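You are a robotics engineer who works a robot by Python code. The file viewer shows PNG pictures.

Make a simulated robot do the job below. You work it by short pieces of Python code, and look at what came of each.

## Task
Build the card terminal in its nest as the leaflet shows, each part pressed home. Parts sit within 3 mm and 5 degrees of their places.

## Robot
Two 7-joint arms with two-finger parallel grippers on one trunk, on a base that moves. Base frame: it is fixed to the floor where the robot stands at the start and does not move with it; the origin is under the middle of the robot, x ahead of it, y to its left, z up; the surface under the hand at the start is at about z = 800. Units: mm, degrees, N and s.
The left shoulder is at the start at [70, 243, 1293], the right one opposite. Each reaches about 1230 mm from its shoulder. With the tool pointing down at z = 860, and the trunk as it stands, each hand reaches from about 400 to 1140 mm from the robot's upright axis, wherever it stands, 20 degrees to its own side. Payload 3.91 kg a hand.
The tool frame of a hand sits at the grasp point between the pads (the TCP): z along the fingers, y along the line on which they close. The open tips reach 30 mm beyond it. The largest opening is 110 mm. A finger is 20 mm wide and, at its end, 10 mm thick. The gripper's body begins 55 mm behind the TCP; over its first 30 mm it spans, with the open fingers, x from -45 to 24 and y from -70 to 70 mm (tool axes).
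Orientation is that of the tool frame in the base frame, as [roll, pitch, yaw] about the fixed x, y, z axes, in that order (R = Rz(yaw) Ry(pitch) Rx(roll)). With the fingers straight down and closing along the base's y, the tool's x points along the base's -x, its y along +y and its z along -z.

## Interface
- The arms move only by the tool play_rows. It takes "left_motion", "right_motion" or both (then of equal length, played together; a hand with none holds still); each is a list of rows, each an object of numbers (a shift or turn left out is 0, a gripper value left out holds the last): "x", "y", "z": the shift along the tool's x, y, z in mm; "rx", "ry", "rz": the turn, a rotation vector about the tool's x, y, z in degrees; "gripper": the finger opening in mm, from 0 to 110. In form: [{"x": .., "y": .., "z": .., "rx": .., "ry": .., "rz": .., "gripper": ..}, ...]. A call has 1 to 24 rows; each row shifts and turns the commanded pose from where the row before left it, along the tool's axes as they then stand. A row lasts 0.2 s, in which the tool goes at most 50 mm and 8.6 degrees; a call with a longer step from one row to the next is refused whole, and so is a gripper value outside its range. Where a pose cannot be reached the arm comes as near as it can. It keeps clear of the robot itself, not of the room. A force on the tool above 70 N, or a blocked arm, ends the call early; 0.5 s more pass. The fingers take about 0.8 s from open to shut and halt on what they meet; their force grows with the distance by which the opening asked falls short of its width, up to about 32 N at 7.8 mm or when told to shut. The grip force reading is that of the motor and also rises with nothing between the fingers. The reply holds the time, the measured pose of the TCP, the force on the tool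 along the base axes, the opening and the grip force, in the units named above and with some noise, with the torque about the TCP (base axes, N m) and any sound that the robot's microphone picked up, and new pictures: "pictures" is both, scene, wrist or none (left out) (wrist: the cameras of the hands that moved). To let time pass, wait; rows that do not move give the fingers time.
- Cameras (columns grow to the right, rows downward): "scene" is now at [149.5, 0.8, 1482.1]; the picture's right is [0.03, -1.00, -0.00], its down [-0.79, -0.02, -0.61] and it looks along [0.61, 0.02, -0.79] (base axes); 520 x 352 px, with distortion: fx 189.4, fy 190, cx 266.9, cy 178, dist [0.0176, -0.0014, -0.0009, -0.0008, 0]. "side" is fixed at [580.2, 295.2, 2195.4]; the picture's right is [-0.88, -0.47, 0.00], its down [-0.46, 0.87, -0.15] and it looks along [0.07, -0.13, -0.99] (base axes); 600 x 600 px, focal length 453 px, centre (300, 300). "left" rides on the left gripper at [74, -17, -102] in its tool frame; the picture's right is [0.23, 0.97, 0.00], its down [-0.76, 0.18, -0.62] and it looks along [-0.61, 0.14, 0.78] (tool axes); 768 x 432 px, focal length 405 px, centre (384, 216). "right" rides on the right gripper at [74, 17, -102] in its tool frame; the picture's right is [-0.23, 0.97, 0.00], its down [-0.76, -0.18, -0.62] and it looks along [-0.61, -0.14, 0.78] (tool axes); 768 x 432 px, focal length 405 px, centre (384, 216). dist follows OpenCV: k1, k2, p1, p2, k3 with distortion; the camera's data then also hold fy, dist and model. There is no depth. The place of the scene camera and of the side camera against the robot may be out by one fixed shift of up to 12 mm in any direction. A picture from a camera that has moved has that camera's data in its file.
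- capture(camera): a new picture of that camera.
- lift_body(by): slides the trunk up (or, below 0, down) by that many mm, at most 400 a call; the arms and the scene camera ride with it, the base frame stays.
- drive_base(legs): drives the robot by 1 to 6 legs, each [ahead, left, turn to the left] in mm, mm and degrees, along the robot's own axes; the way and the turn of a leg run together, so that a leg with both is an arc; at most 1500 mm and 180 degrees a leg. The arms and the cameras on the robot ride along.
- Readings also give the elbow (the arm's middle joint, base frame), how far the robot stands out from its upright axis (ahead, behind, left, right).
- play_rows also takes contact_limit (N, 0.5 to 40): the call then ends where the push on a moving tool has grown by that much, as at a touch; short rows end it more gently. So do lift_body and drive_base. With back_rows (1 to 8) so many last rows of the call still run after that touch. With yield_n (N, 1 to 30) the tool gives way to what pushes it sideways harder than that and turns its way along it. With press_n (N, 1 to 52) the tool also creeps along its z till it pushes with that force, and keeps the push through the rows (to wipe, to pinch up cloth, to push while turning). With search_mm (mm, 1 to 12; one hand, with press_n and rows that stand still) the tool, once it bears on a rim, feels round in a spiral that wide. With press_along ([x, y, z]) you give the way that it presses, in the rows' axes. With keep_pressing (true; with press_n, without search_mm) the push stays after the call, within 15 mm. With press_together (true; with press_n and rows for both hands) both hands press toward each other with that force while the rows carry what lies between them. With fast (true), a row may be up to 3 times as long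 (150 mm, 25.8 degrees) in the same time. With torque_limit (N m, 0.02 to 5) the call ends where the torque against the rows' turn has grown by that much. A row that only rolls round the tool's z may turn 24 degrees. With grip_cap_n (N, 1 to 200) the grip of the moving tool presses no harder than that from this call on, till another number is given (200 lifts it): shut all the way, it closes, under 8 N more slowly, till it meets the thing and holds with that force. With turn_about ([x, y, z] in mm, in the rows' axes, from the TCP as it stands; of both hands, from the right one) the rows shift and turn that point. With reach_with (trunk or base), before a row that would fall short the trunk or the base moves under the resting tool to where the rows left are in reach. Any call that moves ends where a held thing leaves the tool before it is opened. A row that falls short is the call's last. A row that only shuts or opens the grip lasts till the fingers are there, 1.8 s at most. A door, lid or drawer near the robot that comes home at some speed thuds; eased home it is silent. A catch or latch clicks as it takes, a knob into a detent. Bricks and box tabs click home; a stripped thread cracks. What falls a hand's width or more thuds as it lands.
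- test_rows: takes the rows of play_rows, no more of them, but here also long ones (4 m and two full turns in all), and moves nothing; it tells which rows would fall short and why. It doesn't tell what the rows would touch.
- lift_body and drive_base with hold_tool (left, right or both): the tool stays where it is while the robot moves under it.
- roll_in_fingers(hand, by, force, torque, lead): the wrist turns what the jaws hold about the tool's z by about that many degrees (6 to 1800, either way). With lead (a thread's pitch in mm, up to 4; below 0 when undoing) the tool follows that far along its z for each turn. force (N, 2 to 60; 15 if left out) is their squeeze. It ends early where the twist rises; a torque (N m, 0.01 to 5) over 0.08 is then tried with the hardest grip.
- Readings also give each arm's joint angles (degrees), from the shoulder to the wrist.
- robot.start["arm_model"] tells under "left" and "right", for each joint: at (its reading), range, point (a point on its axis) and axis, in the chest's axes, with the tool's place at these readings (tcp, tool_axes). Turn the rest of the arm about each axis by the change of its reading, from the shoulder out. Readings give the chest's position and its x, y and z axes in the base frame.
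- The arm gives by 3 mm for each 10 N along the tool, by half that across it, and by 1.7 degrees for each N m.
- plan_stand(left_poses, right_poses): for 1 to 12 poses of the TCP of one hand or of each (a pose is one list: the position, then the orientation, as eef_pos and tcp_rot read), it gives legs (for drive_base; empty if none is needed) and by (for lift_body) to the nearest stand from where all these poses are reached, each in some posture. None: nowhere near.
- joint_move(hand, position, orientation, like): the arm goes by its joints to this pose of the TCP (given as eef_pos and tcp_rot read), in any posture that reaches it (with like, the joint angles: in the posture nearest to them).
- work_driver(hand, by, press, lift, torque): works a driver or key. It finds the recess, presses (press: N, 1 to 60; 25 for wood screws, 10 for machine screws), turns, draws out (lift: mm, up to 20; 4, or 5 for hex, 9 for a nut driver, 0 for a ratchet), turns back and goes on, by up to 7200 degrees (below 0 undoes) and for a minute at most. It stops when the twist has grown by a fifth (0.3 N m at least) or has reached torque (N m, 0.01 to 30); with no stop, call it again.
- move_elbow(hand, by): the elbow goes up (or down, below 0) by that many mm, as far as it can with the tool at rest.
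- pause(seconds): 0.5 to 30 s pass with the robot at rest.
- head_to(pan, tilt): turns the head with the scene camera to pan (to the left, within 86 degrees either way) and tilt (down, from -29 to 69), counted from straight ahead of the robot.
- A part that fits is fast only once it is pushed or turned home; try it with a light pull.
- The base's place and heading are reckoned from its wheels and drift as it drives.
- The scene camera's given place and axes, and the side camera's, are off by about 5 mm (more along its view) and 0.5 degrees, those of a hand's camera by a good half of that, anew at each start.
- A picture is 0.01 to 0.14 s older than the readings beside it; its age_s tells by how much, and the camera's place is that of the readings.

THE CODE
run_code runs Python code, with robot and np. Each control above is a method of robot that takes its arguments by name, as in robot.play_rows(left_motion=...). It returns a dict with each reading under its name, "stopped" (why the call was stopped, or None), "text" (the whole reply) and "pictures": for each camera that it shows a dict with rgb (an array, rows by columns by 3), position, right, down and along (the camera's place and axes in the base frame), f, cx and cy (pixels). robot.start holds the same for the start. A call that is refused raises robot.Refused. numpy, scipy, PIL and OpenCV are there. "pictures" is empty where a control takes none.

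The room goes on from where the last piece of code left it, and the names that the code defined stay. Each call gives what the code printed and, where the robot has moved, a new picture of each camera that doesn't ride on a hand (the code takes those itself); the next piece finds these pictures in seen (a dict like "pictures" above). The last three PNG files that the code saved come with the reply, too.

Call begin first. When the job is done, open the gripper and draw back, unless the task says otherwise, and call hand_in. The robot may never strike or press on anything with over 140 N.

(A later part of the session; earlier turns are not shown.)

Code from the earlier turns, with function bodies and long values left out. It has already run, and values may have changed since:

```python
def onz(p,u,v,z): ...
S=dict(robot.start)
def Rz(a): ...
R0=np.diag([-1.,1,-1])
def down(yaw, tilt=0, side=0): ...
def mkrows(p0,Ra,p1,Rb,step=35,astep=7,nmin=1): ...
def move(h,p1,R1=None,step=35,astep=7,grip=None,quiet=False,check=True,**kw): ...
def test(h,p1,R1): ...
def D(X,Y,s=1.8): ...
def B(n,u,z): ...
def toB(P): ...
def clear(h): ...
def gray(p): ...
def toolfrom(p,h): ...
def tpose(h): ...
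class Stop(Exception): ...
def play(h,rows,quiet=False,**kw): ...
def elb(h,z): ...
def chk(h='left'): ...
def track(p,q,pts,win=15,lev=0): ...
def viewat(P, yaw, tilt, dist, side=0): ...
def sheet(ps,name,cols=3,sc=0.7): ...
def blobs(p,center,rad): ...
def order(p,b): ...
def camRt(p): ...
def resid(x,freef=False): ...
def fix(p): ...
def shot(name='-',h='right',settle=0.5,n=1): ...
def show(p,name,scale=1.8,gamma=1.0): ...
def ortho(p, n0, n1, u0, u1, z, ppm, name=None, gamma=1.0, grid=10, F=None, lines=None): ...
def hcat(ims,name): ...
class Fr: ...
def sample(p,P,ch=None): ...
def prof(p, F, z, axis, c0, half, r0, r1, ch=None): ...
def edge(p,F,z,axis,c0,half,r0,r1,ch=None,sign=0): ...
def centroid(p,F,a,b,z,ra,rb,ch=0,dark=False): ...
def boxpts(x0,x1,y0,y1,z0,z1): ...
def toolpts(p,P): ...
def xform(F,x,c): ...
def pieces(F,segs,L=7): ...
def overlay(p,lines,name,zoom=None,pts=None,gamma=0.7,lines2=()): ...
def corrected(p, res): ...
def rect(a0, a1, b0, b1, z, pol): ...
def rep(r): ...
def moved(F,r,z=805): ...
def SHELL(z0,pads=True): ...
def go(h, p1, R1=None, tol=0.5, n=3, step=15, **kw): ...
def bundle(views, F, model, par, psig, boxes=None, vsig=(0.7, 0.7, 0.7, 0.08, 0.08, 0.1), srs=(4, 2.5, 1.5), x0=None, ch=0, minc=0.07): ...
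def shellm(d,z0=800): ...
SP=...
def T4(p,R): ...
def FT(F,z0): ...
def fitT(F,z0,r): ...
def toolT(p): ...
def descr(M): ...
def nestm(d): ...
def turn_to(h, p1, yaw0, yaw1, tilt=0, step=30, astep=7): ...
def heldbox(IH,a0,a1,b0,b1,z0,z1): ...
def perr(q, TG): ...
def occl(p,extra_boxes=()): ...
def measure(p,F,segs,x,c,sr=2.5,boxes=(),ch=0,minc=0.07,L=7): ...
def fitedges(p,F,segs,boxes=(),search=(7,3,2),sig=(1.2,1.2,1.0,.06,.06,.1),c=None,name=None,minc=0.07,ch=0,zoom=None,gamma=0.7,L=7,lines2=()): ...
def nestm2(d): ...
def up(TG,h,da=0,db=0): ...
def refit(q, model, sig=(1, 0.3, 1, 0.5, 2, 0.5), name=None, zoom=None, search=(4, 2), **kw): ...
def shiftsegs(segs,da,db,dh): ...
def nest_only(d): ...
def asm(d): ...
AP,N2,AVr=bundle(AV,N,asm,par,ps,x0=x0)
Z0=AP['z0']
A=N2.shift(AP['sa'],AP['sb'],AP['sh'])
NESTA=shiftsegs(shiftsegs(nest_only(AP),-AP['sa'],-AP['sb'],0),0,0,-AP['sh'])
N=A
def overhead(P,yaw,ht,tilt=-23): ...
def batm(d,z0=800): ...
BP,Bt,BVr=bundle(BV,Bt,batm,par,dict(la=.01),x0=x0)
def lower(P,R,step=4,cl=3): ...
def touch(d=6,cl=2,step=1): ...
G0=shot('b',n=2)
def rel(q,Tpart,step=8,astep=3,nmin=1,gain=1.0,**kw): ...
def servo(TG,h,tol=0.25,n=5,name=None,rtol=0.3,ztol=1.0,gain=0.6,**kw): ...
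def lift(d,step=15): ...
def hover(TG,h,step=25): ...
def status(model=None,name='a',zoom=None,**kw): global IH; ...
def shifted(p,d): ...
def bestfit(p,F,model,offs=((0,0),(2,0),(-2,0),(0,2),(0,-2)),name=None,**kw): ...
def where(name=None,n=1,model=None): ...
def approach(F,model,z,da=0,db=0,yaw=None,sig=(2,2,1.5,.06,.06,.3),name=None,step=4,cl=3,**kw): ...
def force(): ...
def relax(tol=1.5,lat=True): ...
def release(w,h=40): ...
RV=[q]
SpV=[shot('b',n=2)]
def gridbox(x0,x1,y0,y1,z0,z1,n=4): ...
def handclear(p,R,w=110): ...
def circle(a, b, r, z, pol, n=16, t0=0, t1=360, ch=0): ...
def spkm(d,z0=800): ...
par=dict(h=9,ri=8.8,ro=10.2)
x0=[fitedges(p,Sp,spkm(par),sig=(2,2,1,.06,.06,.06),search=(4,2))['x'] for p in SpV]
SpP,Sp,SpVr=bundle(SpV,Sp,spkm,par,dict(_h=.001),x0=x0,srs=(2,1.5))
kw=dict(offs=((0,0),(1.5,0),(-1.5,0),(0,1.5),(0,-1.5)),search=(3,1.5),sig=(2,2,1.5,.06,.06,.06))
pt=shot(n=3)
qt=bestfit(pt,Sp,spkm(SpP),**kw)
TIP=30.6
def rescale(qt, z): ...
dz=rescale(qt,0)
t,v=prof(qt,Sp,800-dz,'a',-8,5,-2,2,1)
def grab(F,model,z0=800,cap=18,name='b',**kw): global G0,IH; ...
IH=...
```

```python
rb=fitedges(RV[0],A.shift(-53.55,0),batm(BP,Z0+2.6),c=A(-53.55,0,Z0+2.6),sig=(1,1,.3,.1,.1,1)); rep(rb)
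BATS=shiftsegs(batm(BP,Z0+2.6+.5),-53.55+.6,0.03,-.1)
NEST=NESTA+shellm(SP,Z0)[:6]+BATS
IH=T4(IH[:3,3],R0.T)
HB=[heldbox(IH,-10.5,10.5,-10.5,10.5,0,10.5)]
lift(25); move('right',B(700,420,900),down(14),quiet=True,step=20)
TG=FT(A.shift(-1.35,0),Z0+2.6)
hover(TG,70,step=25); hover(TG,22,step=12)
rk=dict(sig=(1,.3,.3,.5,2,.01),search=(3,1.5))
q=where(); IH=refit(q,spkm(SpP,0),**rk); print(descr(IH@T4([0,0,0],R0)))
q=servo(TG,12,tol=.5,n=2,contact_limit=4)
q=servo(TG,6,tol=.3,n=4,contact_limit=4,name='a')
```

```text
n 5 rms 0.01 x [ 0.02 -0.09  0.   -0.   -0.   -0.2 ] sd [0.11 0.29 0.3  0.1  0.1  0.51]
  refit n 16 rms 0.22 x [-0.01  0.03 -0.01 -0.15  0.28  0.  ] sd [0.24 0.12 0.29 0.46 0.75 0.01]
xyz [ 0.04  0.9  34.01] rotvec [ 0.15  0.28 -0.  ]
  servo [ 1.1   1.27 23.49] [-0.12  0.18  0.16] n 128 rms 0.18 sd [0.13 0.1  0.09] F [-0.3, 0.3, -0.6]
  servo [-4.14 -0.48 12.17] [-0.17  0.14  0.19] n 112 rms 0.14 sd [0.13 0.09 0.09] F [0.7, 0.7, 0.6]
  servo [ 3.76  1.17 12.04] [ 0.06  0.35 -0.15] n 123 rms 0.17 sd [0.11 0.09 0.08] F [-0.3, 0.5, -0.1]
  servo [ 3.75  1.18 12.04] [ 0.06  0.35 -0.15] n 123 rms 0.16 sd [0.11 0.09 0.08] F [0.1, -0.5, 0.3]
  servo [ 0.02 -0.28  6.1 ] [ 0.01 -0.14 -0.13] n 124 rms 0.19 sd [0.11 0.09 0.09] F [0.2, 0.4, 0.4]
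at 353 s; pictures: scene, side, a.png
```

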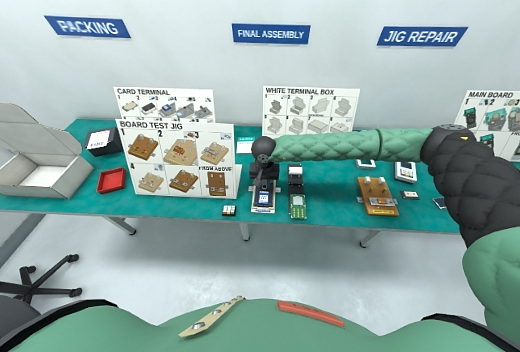

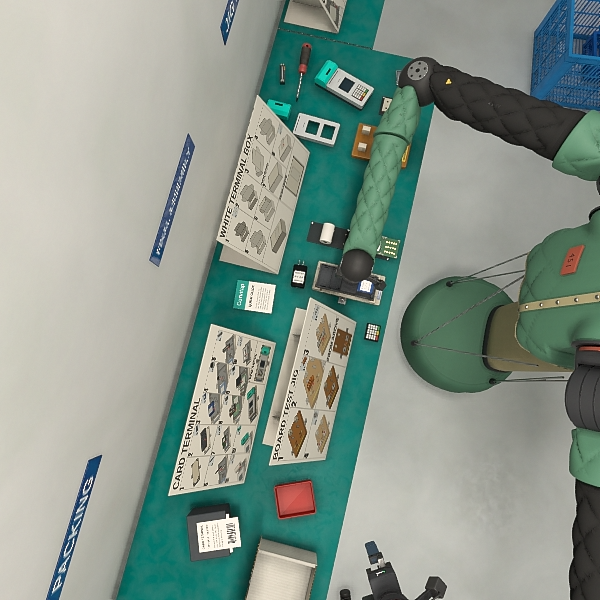

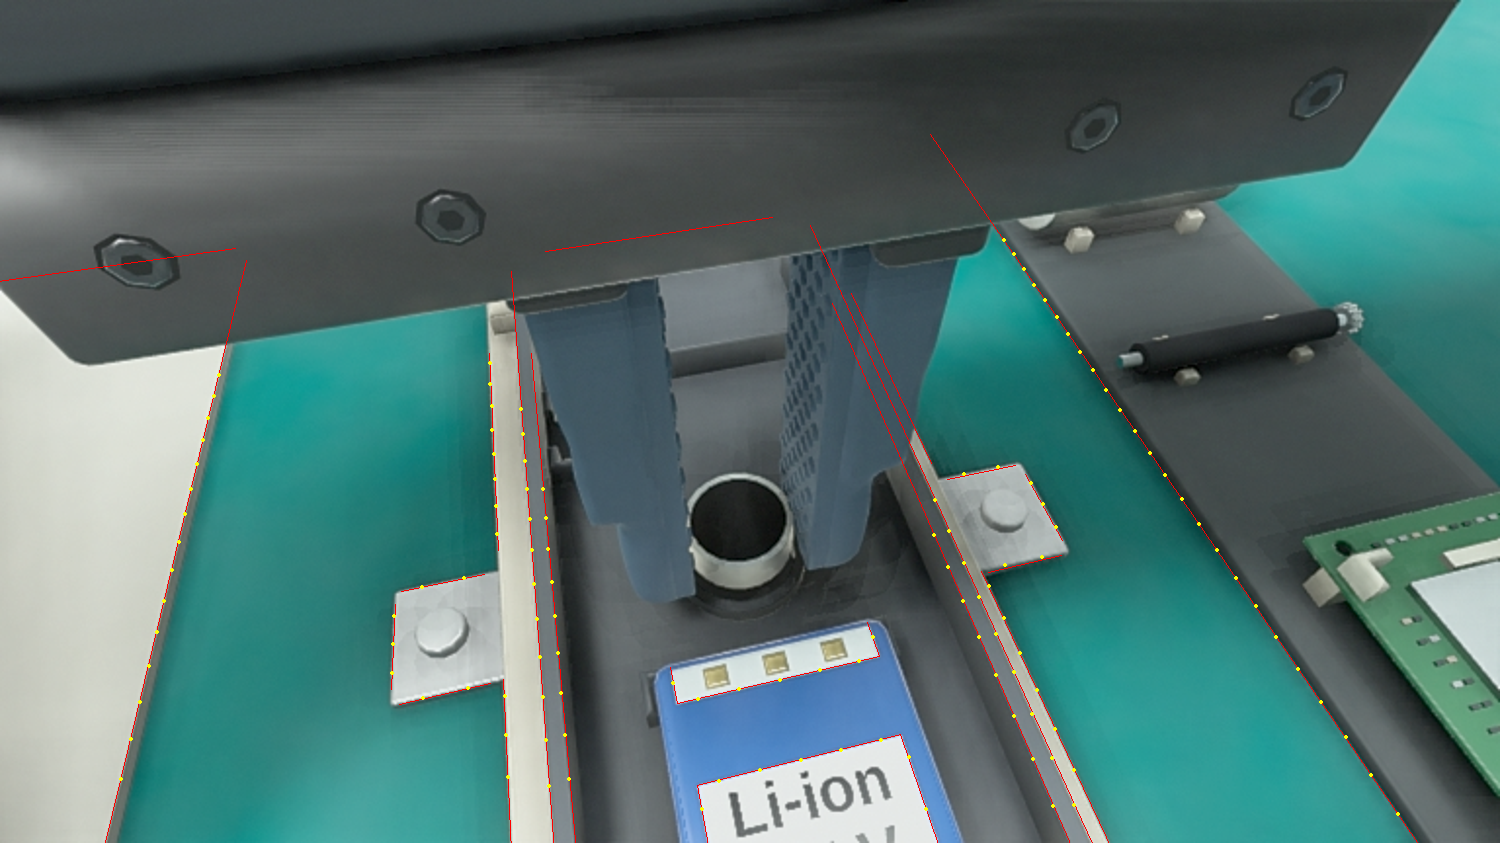

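```python
def bestfit(p,F,model,offs=((0,0),(1.5,0),(-1.5,0),(0,1.5),(0,-1.5)),name=None,psd=0.7,**kw):
    best=None; d0=(p['rp']-p['tp'])/2; mid=p['tp']+d0
    for da,db in offs:
        p2=shifted(p,d0+F.ea*da+F.eb*db)
        try: r=fitedges(p2,F,model,**kw)
        except Stop: continue
        q=corrected(p2,r); d=q['tp']-mid
        sc=np.exp(-(r['r']/0.5)**2).sum()-0.5*((d/psd)**2).sum()
        if best is None or sc>best[0]: best=(sc,q,r,d)
    if best is None: raise Stop('no fit')
    sc,q,r,d=best; q['fit']=r; q['off']=d; q['score']=sc
    if np.abs(d).max()>2.6: print('   !! large offset from readings',d)
    if name: overlay(q,[np.array([F(*s[0]),F(*s[1])]) for s in model],name,None,r['U'])
    return q
def where(name=None,n=1,model=None):
    return bestfit(shot(n=n),N,model or NEST,name=name,boxes=HB,search=(4,2),sig=(2,2,1.5,.06,.06,.1))
q=where(); print(perr(q,TG),q['off'])
r=rel(q,up(TG,-2),step=1.0,gain=0.6,contact_limit=4)
q=status(spkm(SpP,0),zoom=(280,50,500,240),**rk); print(q['off'])
```

```text
(array([ 0.07, -0.28,  6.11]), array([ 0.01, -0.15, -0.12])) [ 0.78 -0.26 -0.81]
  >> stopped in row 8 (right hand): the force on the tool changed by as much as was asked; the commanded pose now lies on the row's line, as far along as the tool got
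  refit n 16 rms 0.17 x [ 0.03 -0.02  0.01 -0.11 -0.25 -0.  ] sd [0.24 0.12 0.29 0.46 0.75 0.01]
STATUS part [-0.17 -0.2   0.72] [-0.07 -0.21 -0.15] F [-2.81 -0.7  -1.  ] M [-0.02, 0.08, -0.02] w 18.8
[-0.72 -0.36 -0.74]
at 356 s; pictures: scene, side, a.png
```

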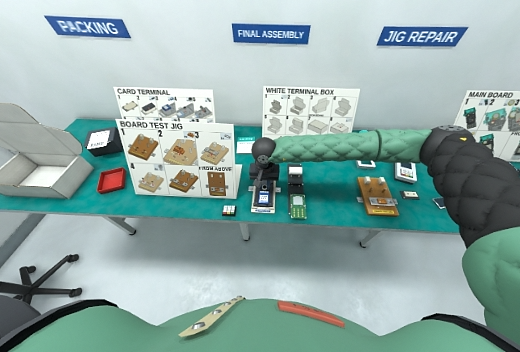

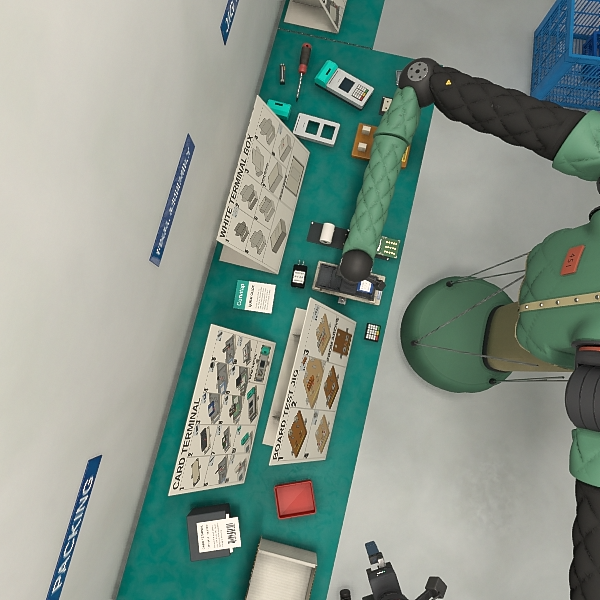

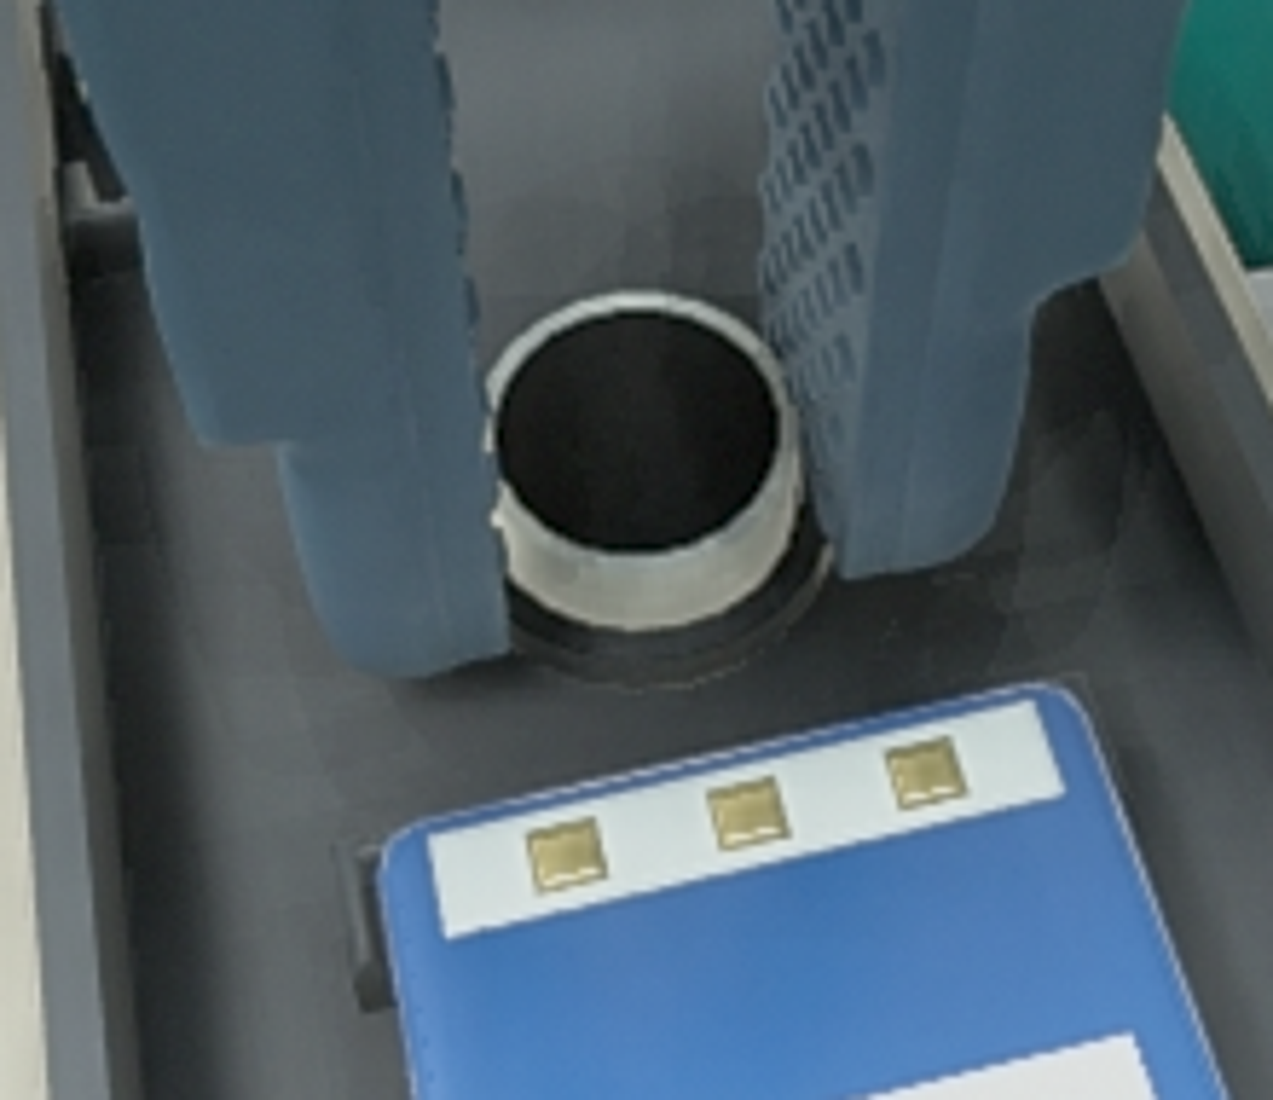

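```python
r=play('right',[dict(x=0)]*8,press_n=10)
q=status(spkm(SpP,0),zoom=(280,50,500,240),**rk); print(q['off'],A.inv(q['tp'])[2]-Z0)
```

```text
right t 358.2 pos [582.8, -19.6, 844.5] rot [-180.0, 0.1, -166.3] F [-5.2, -3.7, 11.3] M [-0.09, 0.11, -0.01] w 18.8 gf 12.4 stop None
  refit n 16 rms 0.16 x [ 0.   -0.02  0.   -0.1   0.01  0.  ] sd [0.24 0.11 0.29 0.46 0.74 0.01]
STATUS part [-0.16 -0.2   0.25] [-0.23 -0.14 -0.14] F [-4.17  1.84 11.5 ] M [-0.11, 0.13, -0.01] w 18.8
[-0.67 -0.46 -0.79] 36.854798870642526
at 359 s; pictures: scene, side, a.png
```

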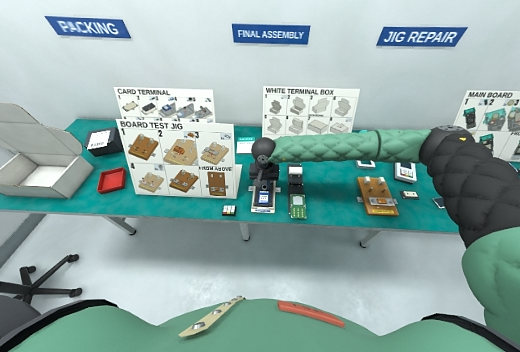

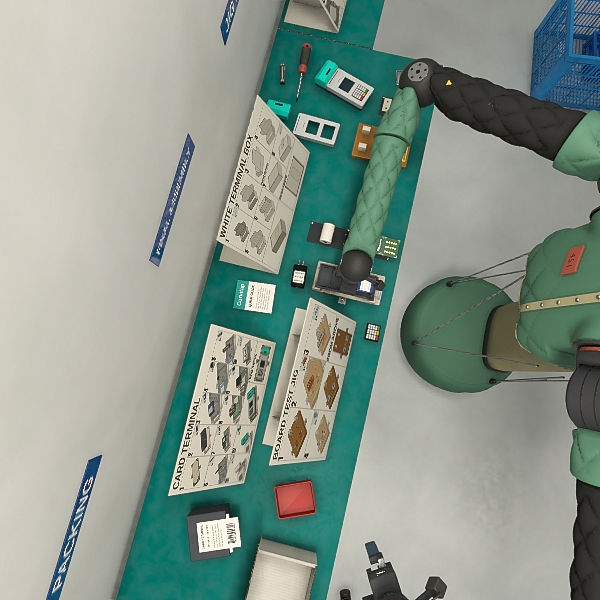

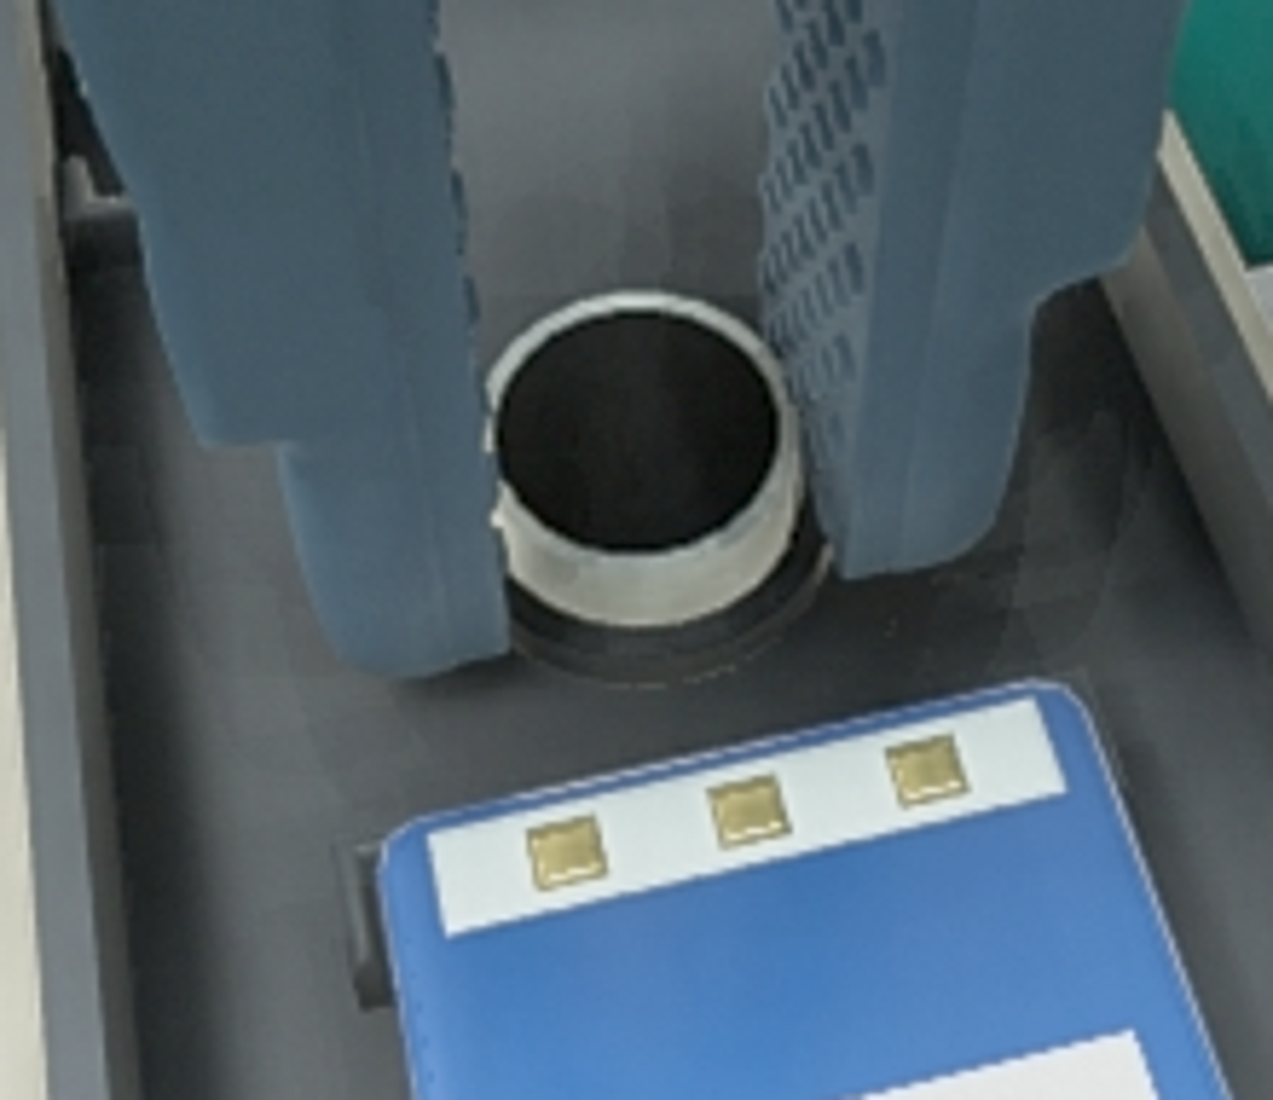

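```python
release(28,25)
play('right',[dict(gripper=0)],grip_cap_n=8)
HB=[]
def tool_to(a,b,z,yaw=None,step=8,cl=4,tilt=0):
    q=where(); rows=mkrows(q['tp'],q['tR'],A(a,b,z),down(A.hd if yaw is None else yaw,tilt),step,4)
    return play('right',rows,quiet=True,contact_limit=cl)
def toolstat(name=None,zoom=None):
    q=where(name if zoom is None else None); e=A.inv(q['tp']); print('tool',e,'tips over shell base %.2f'%(e[2]-Z0-TIP),'F',S['right_ft_force'],'n',q['fit']['n'])
    if zoom: overlay(q,[],name,zoom)
    return q
tool_to(-1.35,.7,Z0+TIP+12.8+5); toolstat()
touch(9,3); toolstat()
r=play('right',[dict(x=0)]*8,press_n=15); q=toolstat('a',(280,50,500,240))
```

```text
relax [-0.3  0.6 -0.2] 1
right t 360.7 pos [582.8, -19.9, 844.3] rot [180.0, 0.2, -166.2] F [-0.2, -0.3, 0.1] M [-0.03, -0.01, 0.0] w 27.9 gf 0.0 stop None
right t 364.2 pos [581.2, -19.6, 870.2] rot [179.9, 0.2, -166.3] F [0.2, 0.4, -0.3] M [0.03, -0.01, -0.01] w 0.2 gf 18.0 stop None
tool [ -0.72   1.55 854.53] tips over shell base 16.29 F [0.6, -0.9, 1.0] n 138
  >> stopped in row 6 (right hand): the force on the tool changed by as much as was asked; the commanded pose now lies on the row's line, as far along as the tool got
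touch True F [0.6, 1.5, 1.3]
tool [ -0.91   0.42 849.61] tips over shell base 11.36 F [-1.8, 0.9, 0.8] n 138
right t 370.2 pos [582.8, -19.2, 849.8] rot [-180.0, -0.3, -165.8] F [-0.4, -1.5, 14.2] M [-0.01, 0.01, 0.01] w 0.2 gf 17.5 stop None
tool [ -0.95   0.41 849.43] tips over shell base 11.19 F [-1.9, -2.1, 16.6] n 139
at 371 s; pictures: scene, side, a.png
```

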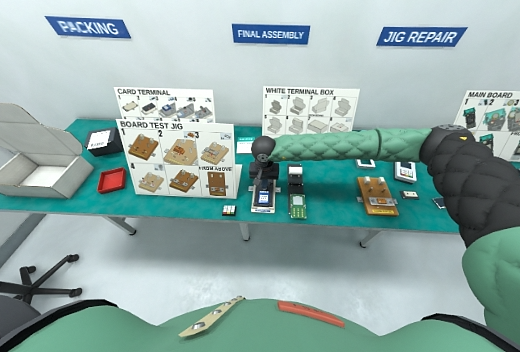

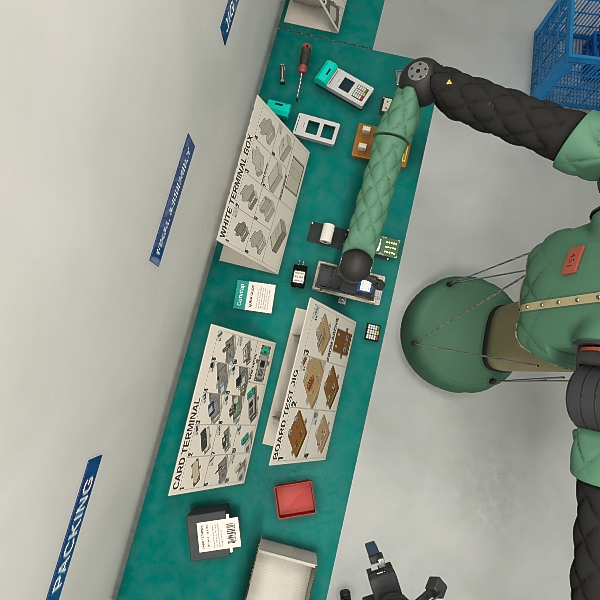

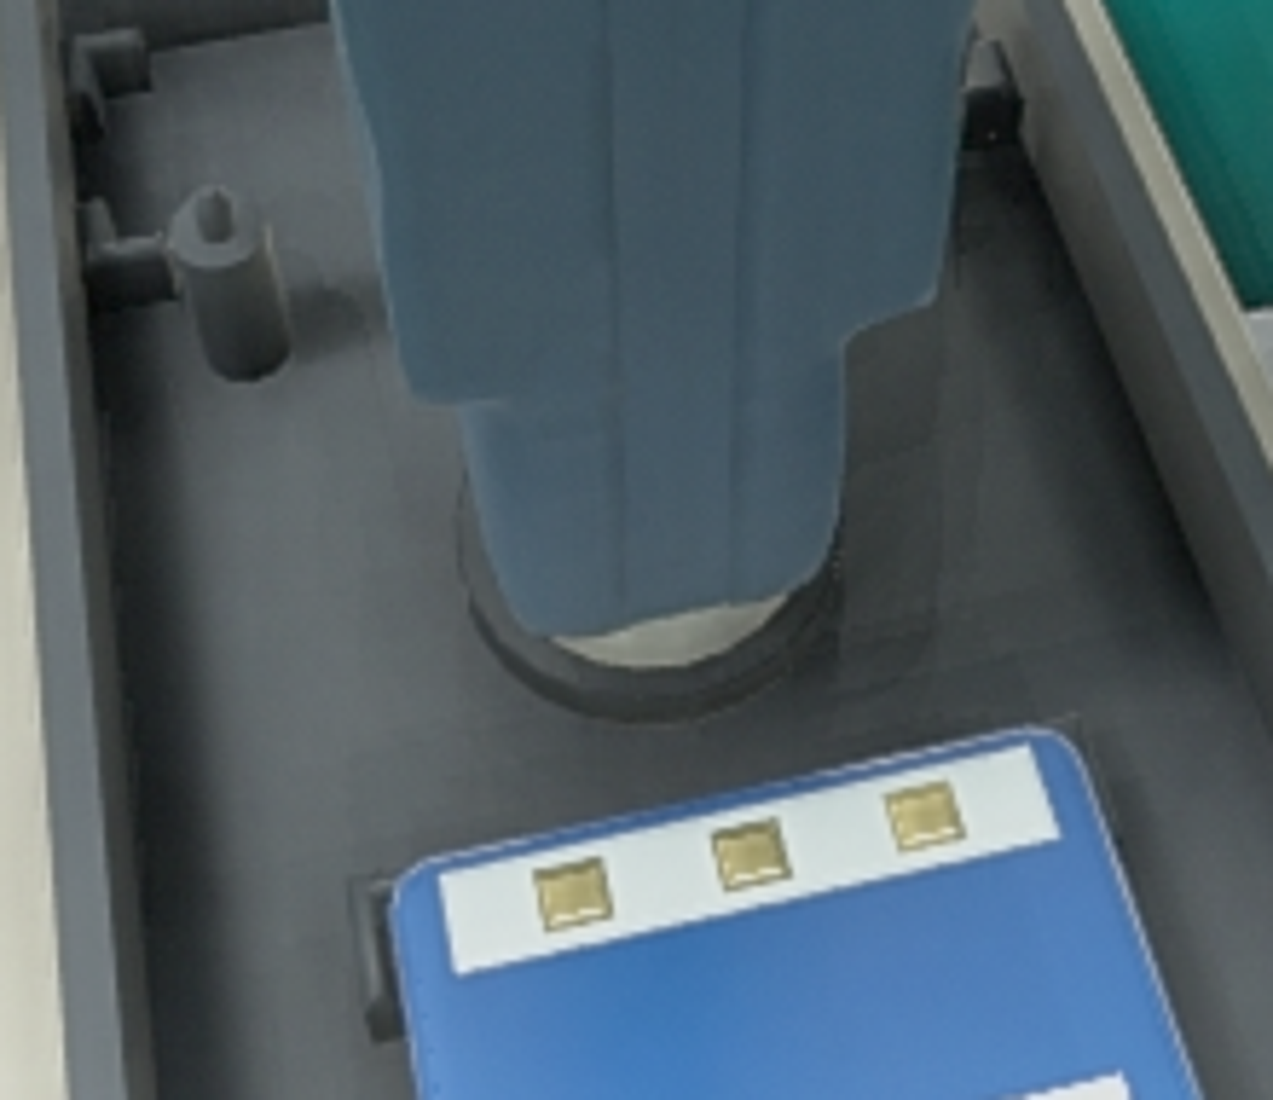

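```python
TIP=29.9
def upd(r):
    global S
    if 'left_eef_pos' in r: S=r
    for l in r['text'].split('\n'):
        if 'heard' in l: print('  ** t=%s %s'%(r.get('time'),l))
    return r
r=play('right',[dict(x=0)]*8,press_n=25); q=toolstat()
relax(); lift(8,4)
play('right',[dict(gripper=30)],quiet=True)
tool_to(-1.35,.7,Z0+TIP+8.0,step=3); toolstat()
play('right',[dict(gripper=0)],grip_cap_n=12)
q0=toolstat()
lift(1.2,1.2); lift(1.2,1.2); print(force())
q1=toolstat('a',(280,50,500,240))
def seatfit(q,F,model,z,sig=(1,1,2,1,1,1),**kw):
    r=fitedges(q,F,model,c=F(0,0,z),sig=sig,search=(4,2),**kw); d=F.inv(r['T'](F(0,0,z)))-[0,0,z]
    print('  seat',d,'rot',Rz(-F.hd)@r['x'][3:],'n',r['n'],'rms %.2f'%r['rms'],'sd',r['sd']); return r
for q in(q0,q1):
    qq=bestfit(q,N,NESTA,search=(4,2),psd=5); print('tool vs nest',A.inv(qq['tp'])); seatfit(qq,A,BATS,Z0+13); seatfit(qq,A.shift(-1.35,0),spkm(SpP,Z0+1.7),Z0+12,sig=(.3,.3,2,.1,.1,.01))
```

```text
right t 372.5 pos [582.8, -19.0, 849.7] rot [-180.0, -0.3, -165.8] F [-2.1, -3.4, 26.7] M [-0.06, 0.06, -0.01] w 0.2 gf 17.5 stop None
tool [ -0.91   0.41 849.37] tips over shell base 11.82 F [-3.2, -3.9, 26.2] n 138
relax [-0.3 -1.1 -0.8] 3
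tool [ -1.73   2.44 845.7 ] tips over shell base 8.16 F [0.0, 0.8, 0.2] n 108
right t 382.1 pos [580.8, -20.5, 846.5] rot [179.7, -0.1, -166.2] F [-1.6, 5.0, -0.2] M [0.13, 0.03, 0.0] w 19.0 gf 9.6 stop None
tool [ -1.51   1.52 845.67] tips over shell base 8.13 F [-1.5, 5.3, 0.7] n 125
[-0.3  3.8 -0.7]
tool [ -1.66   1.49 848.03] tips over shell base 10.49 F [-0.7, 4.1, -1.0] n 123
tool vs nest [ -2.01   1.62 845.71]
  seat [-0.72  0.09  0.8 ] rot [ 0.02 -0.31  0.  ] n 15 rms 0.10 sd [0.16 0.19 0.61 0.8  0.74 0.26]
  seat [-0.34  0.6  -0.13] rot [-0.   -0.01  0.  ] n 16 rms 0.16 sd [0.26 0.1  0.43 0.1  0.1  0.01]
tool vs nest [ -2.16   1.62 848.1 ]
  seat [-0.75  0.09  0.87] rot [ 0.07 -0.27 -0.  ] n 15 rms 0.09 sd [0.17 0.19 0.62 0.81 0.74 0.27]
  seat [-0.28  0.59  2.07] rot [-0.   -0.01  0.  ] n 16 rms 0.24 sd [0.26 0.11 0.43 0.1  0.1  0.01]
at 385 s; pictures: scene, side, a.png
```

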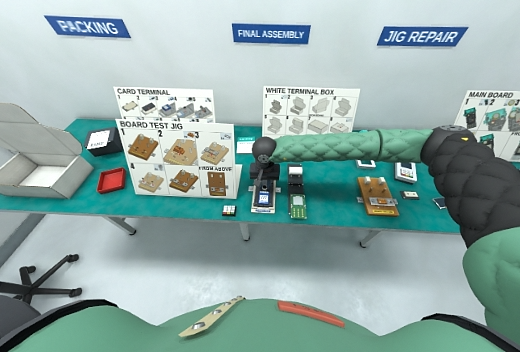

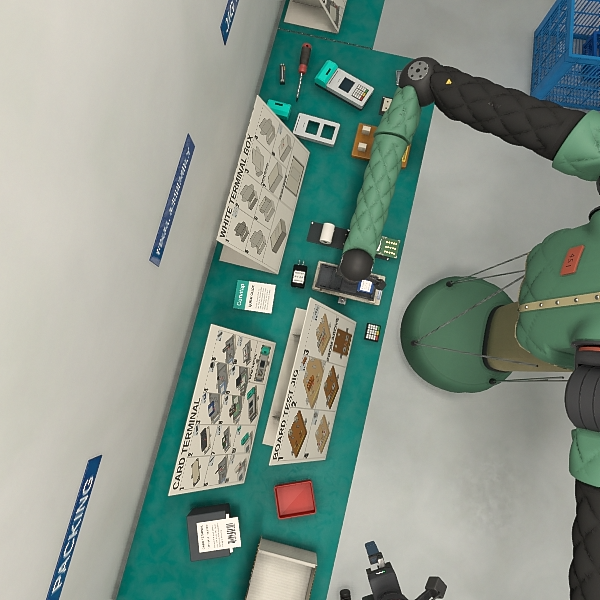

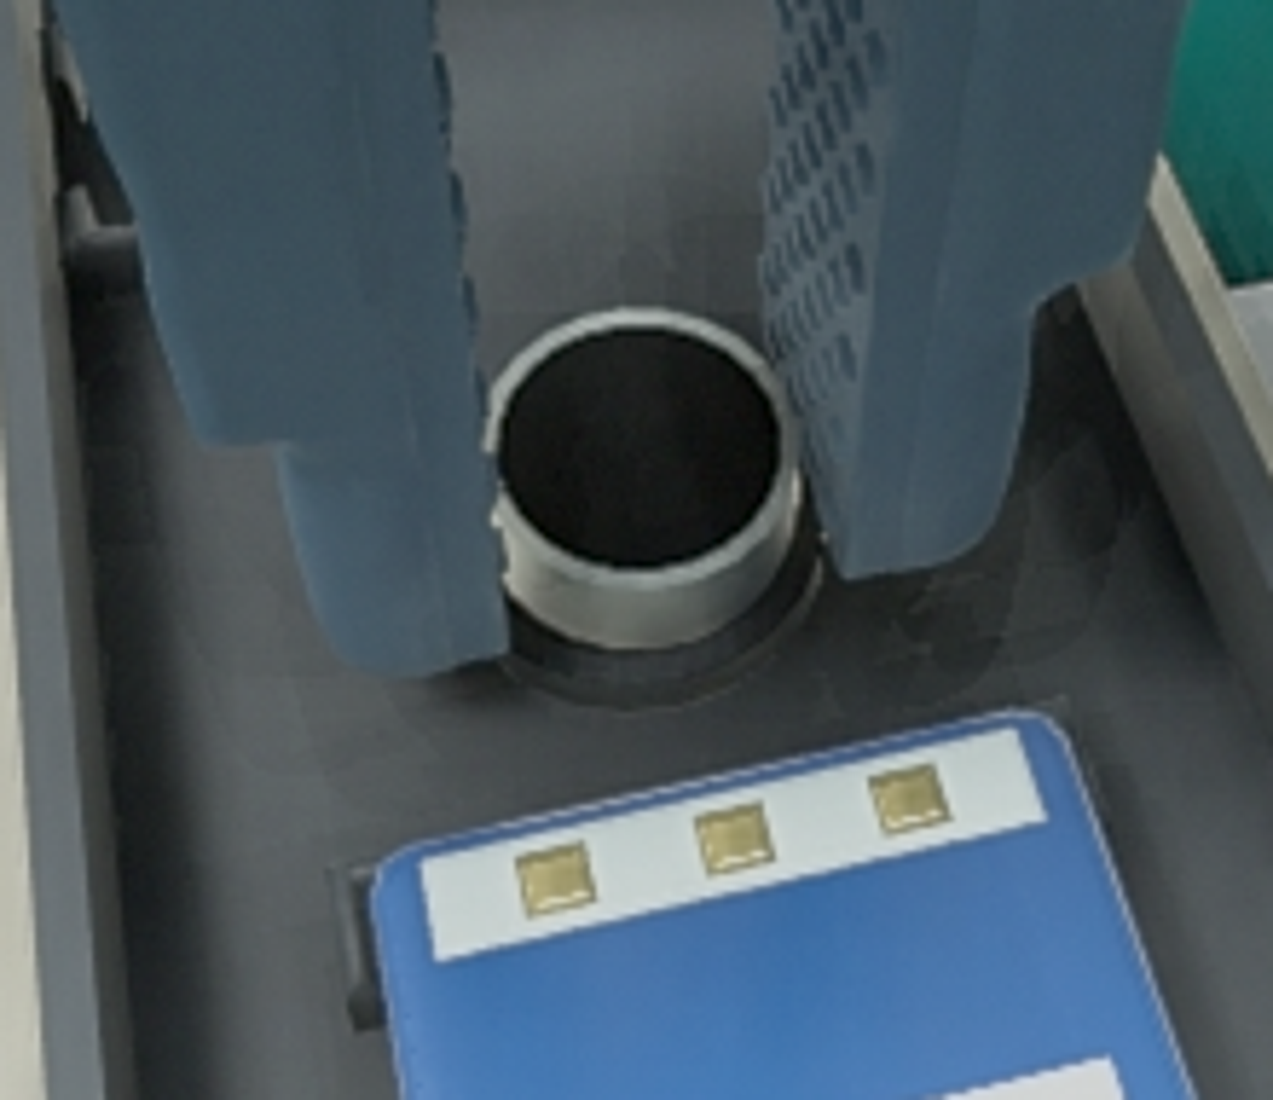

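```python
play('right',[dict(y=0.6)],quiet=True)
touch(5,4); toolstat()
release(28,14)
play('right',[dict(gripper=0)],grip_cap_n=8,quiet=True)
tool_to(-1.35,.7,Z0+TIP+12+4); touch(8,3)
r=play('right',[dict(x=0)]*8,press_n=20); q=toolstat()
relax(); lift(30,10)
play('right',[dict(gripper=100)],quiet=True)
q=where(n=2); seatfit(q,A.shift(-1.35,0),spkm(SpP,Z0+1.7),Z0+12,sig=(.3,.3,2,.1,.1,.01)); overlay(q,[],'a',(250,0,520,230))
move('right',B(600,450,960),down(14),quiet=True,grip=110)
move('right',B(800,780,1000),down(20,-10),quiet=True); clear('right')
PV=[shot('b',n=2)]
```

```text
touch False F [0.2, 0.8, 3.5]
tool [ -1.8    1.24 845.28] tips over shell base 7.74 F [0.0, 0.2, 3.4] n 125
relax [-1.   0.5  1.1] 2
right t 390.8 pos [580.2, -20.4, 844.1] rot [-179.6, -0.2, -166.0] F [-0.4, -0.3, 0.6] M [0.0, -0.01, -0.02] w 28.1 gf 0.1 stop None
  >> stopped in row 7 (right hand): the force on the tool changed by as much as was asked; the commanded pose now lies on the row's line, as far along as the tool got
touch True F [0.7, 0.2, 1.3]
right t 399.1 pos [582.3, -19.5, 849.0] rot [179.9, 0.0, -166.2] F [-2.9, -2.9, 19.1] M [-0.09, 0.13, -0.02] w 0.0 gf 15.8 stop None
tool [  0.11   0.37 849.41] tips over shell base 11.86 F [-1.7, -1.9, 18.5] n 138
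relax [-0.2  0.5  1.1] 2
  seat [-0.22  0.39  0.29] rot [-0. -0. -0.] n 24 rms 0.11 sd [0.24 0.06 0.49 0.1  0.1  0.01]
tcp [799.1  777.46 998.2 ] wrist [ 832.1   776.23 1185.31] elbow [ 335.1   875.55 1253.9 ] forearm axis dist {'lid': 1413, 'ear': 1344, 'ctl': 822, 'btj': 739, 'wtb': 236}
at 410 s; pictures: scene, side, a.png, b.png
```

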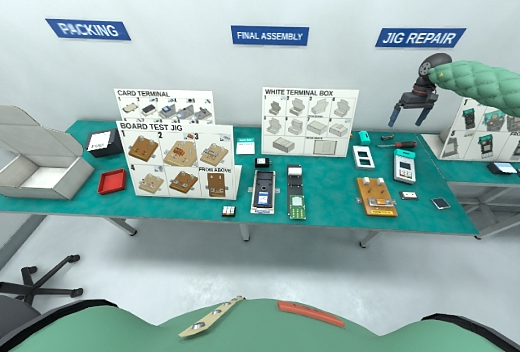

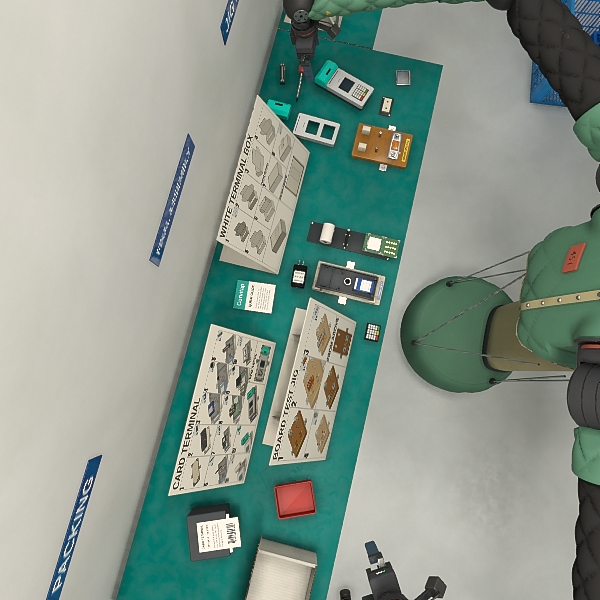

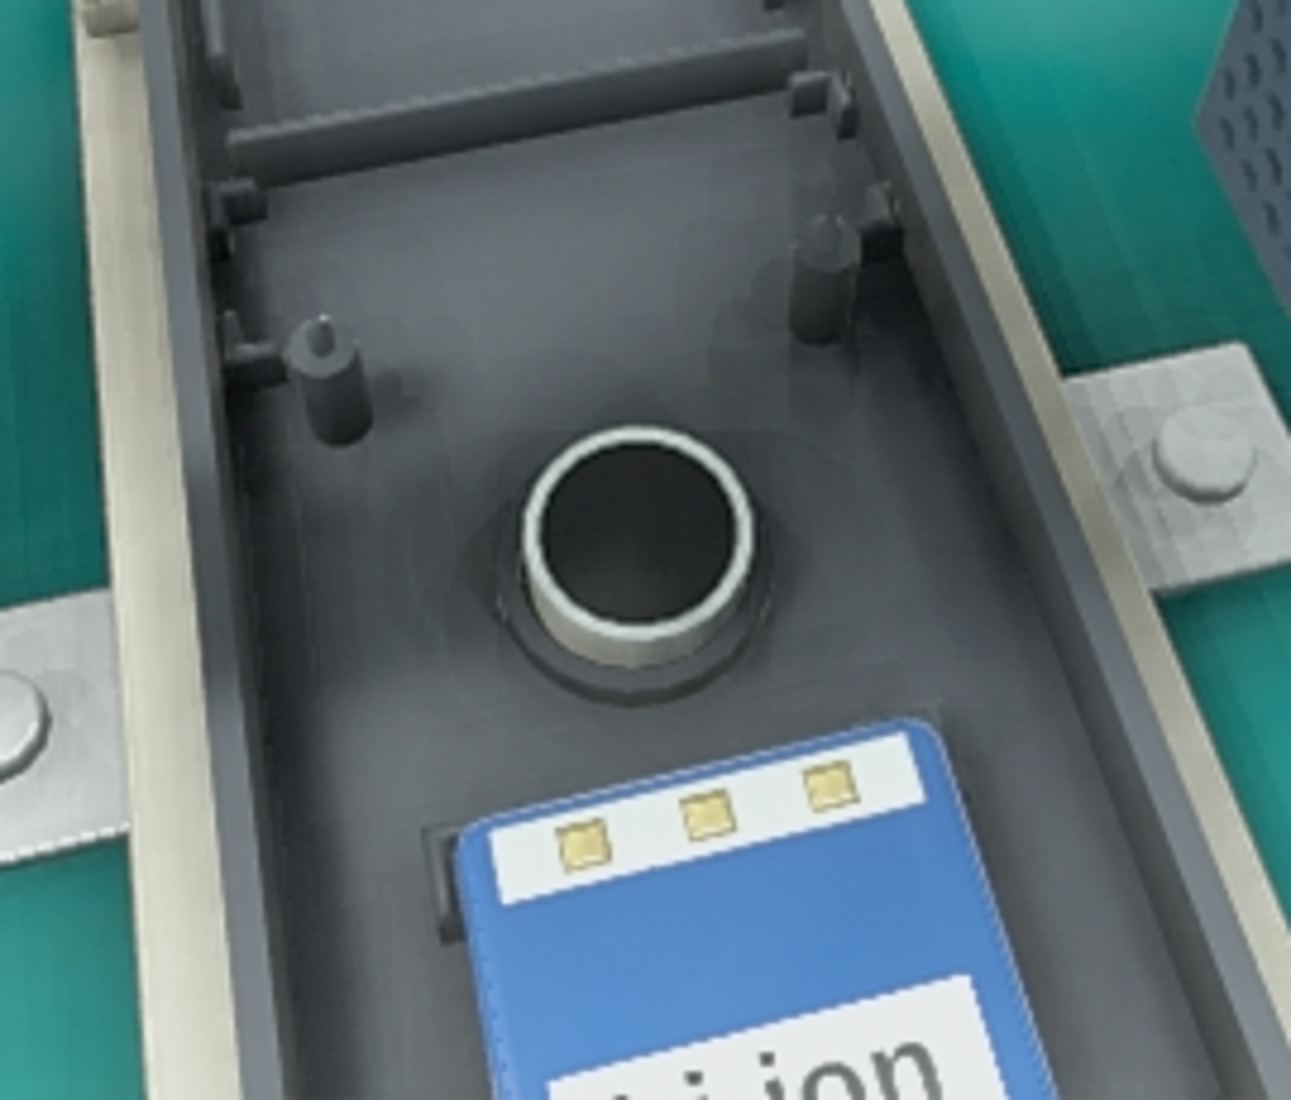

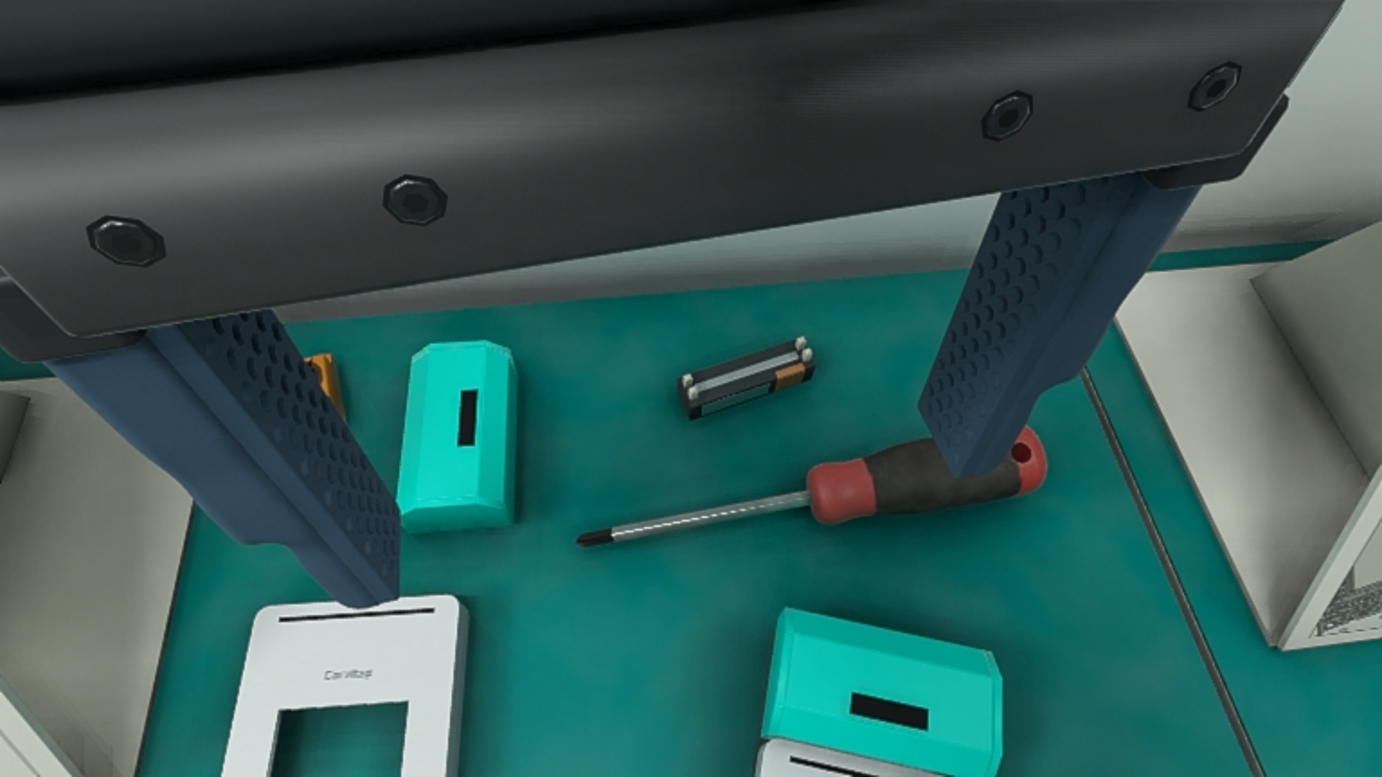

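```python
p=PV[0]
for n,xy,z in [('edge',(400,315),800),('edge',(900,276),800),('pr BL',(689,419),800),('pr BR',(812,378),800),('nb leaf',(1281,650),802),('nb plate',(1116,320),803),('cover NL',(405,532),800),('cover NR',(514,526),800),('cover far',(487,341),835),('driver',(830,523),800),('wtb plate',(193,505),803)]:
    print(n,toB(onz(p,*D(*xy),z)))
a=onz(p,*D(689,419),800); b=onz(p,*D(812,378),800); hd=np.degrees(np.arctan2(*(b-a)[[1,0]]))+90
Pr=Fr((a+b)/2,hd).shift(8.7,0); print(Pr,np.linalg.norm(b-a))
test('right',Pr(0,0,838),down(hd-90))
move('right',Pr(-10,0,880),down(hd,10),quiet=True,step=25); PV.append(shot('a',n=3)); clear('right')
overlay(PV[-1],[],'a',(250,20,520,200))
```

```text
edge [973.95 661.84 800.  ]
edge [966.76 926.46 800.  ]
pr BL [895.9  799.66 800.  ]
pr BR [910.44 863.94 800.  ]
nb leaf [ 755.24 1030.16  802.  ]
nb plate [ 922.53 1031.27  803.  ]
cover NL [857.67 668.37 800.  ]
cover NR [853.92 715.25 800.  ]
cover far [929.23 711.96 835.  ]
driver [835.99 854.84 800.  ]
wtb plate [881.41 578.61 803.  ]
Fr(B=[911.66 829.88], hd=28.40) 65.89968842553364
every row is in reach
  >> right hand out of reach, approached as far as the arm can: row 2 (row 2: joint 7 at its end (1 is at the shoulder); short by 18.0 mm and 2.0 degrees)
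tcp [818.05 788.79 979.4 ] wrist [ 838.63  788.43 1168.28] elbow [ 345.49  870.36 1254.5 ] forearm axis dist {'lid': 1425, 'ear': 1355, 'ctl': 832, 'btj': 748, 'wtb': 236}
at 412 s; pictures: scene, side, a.png
```

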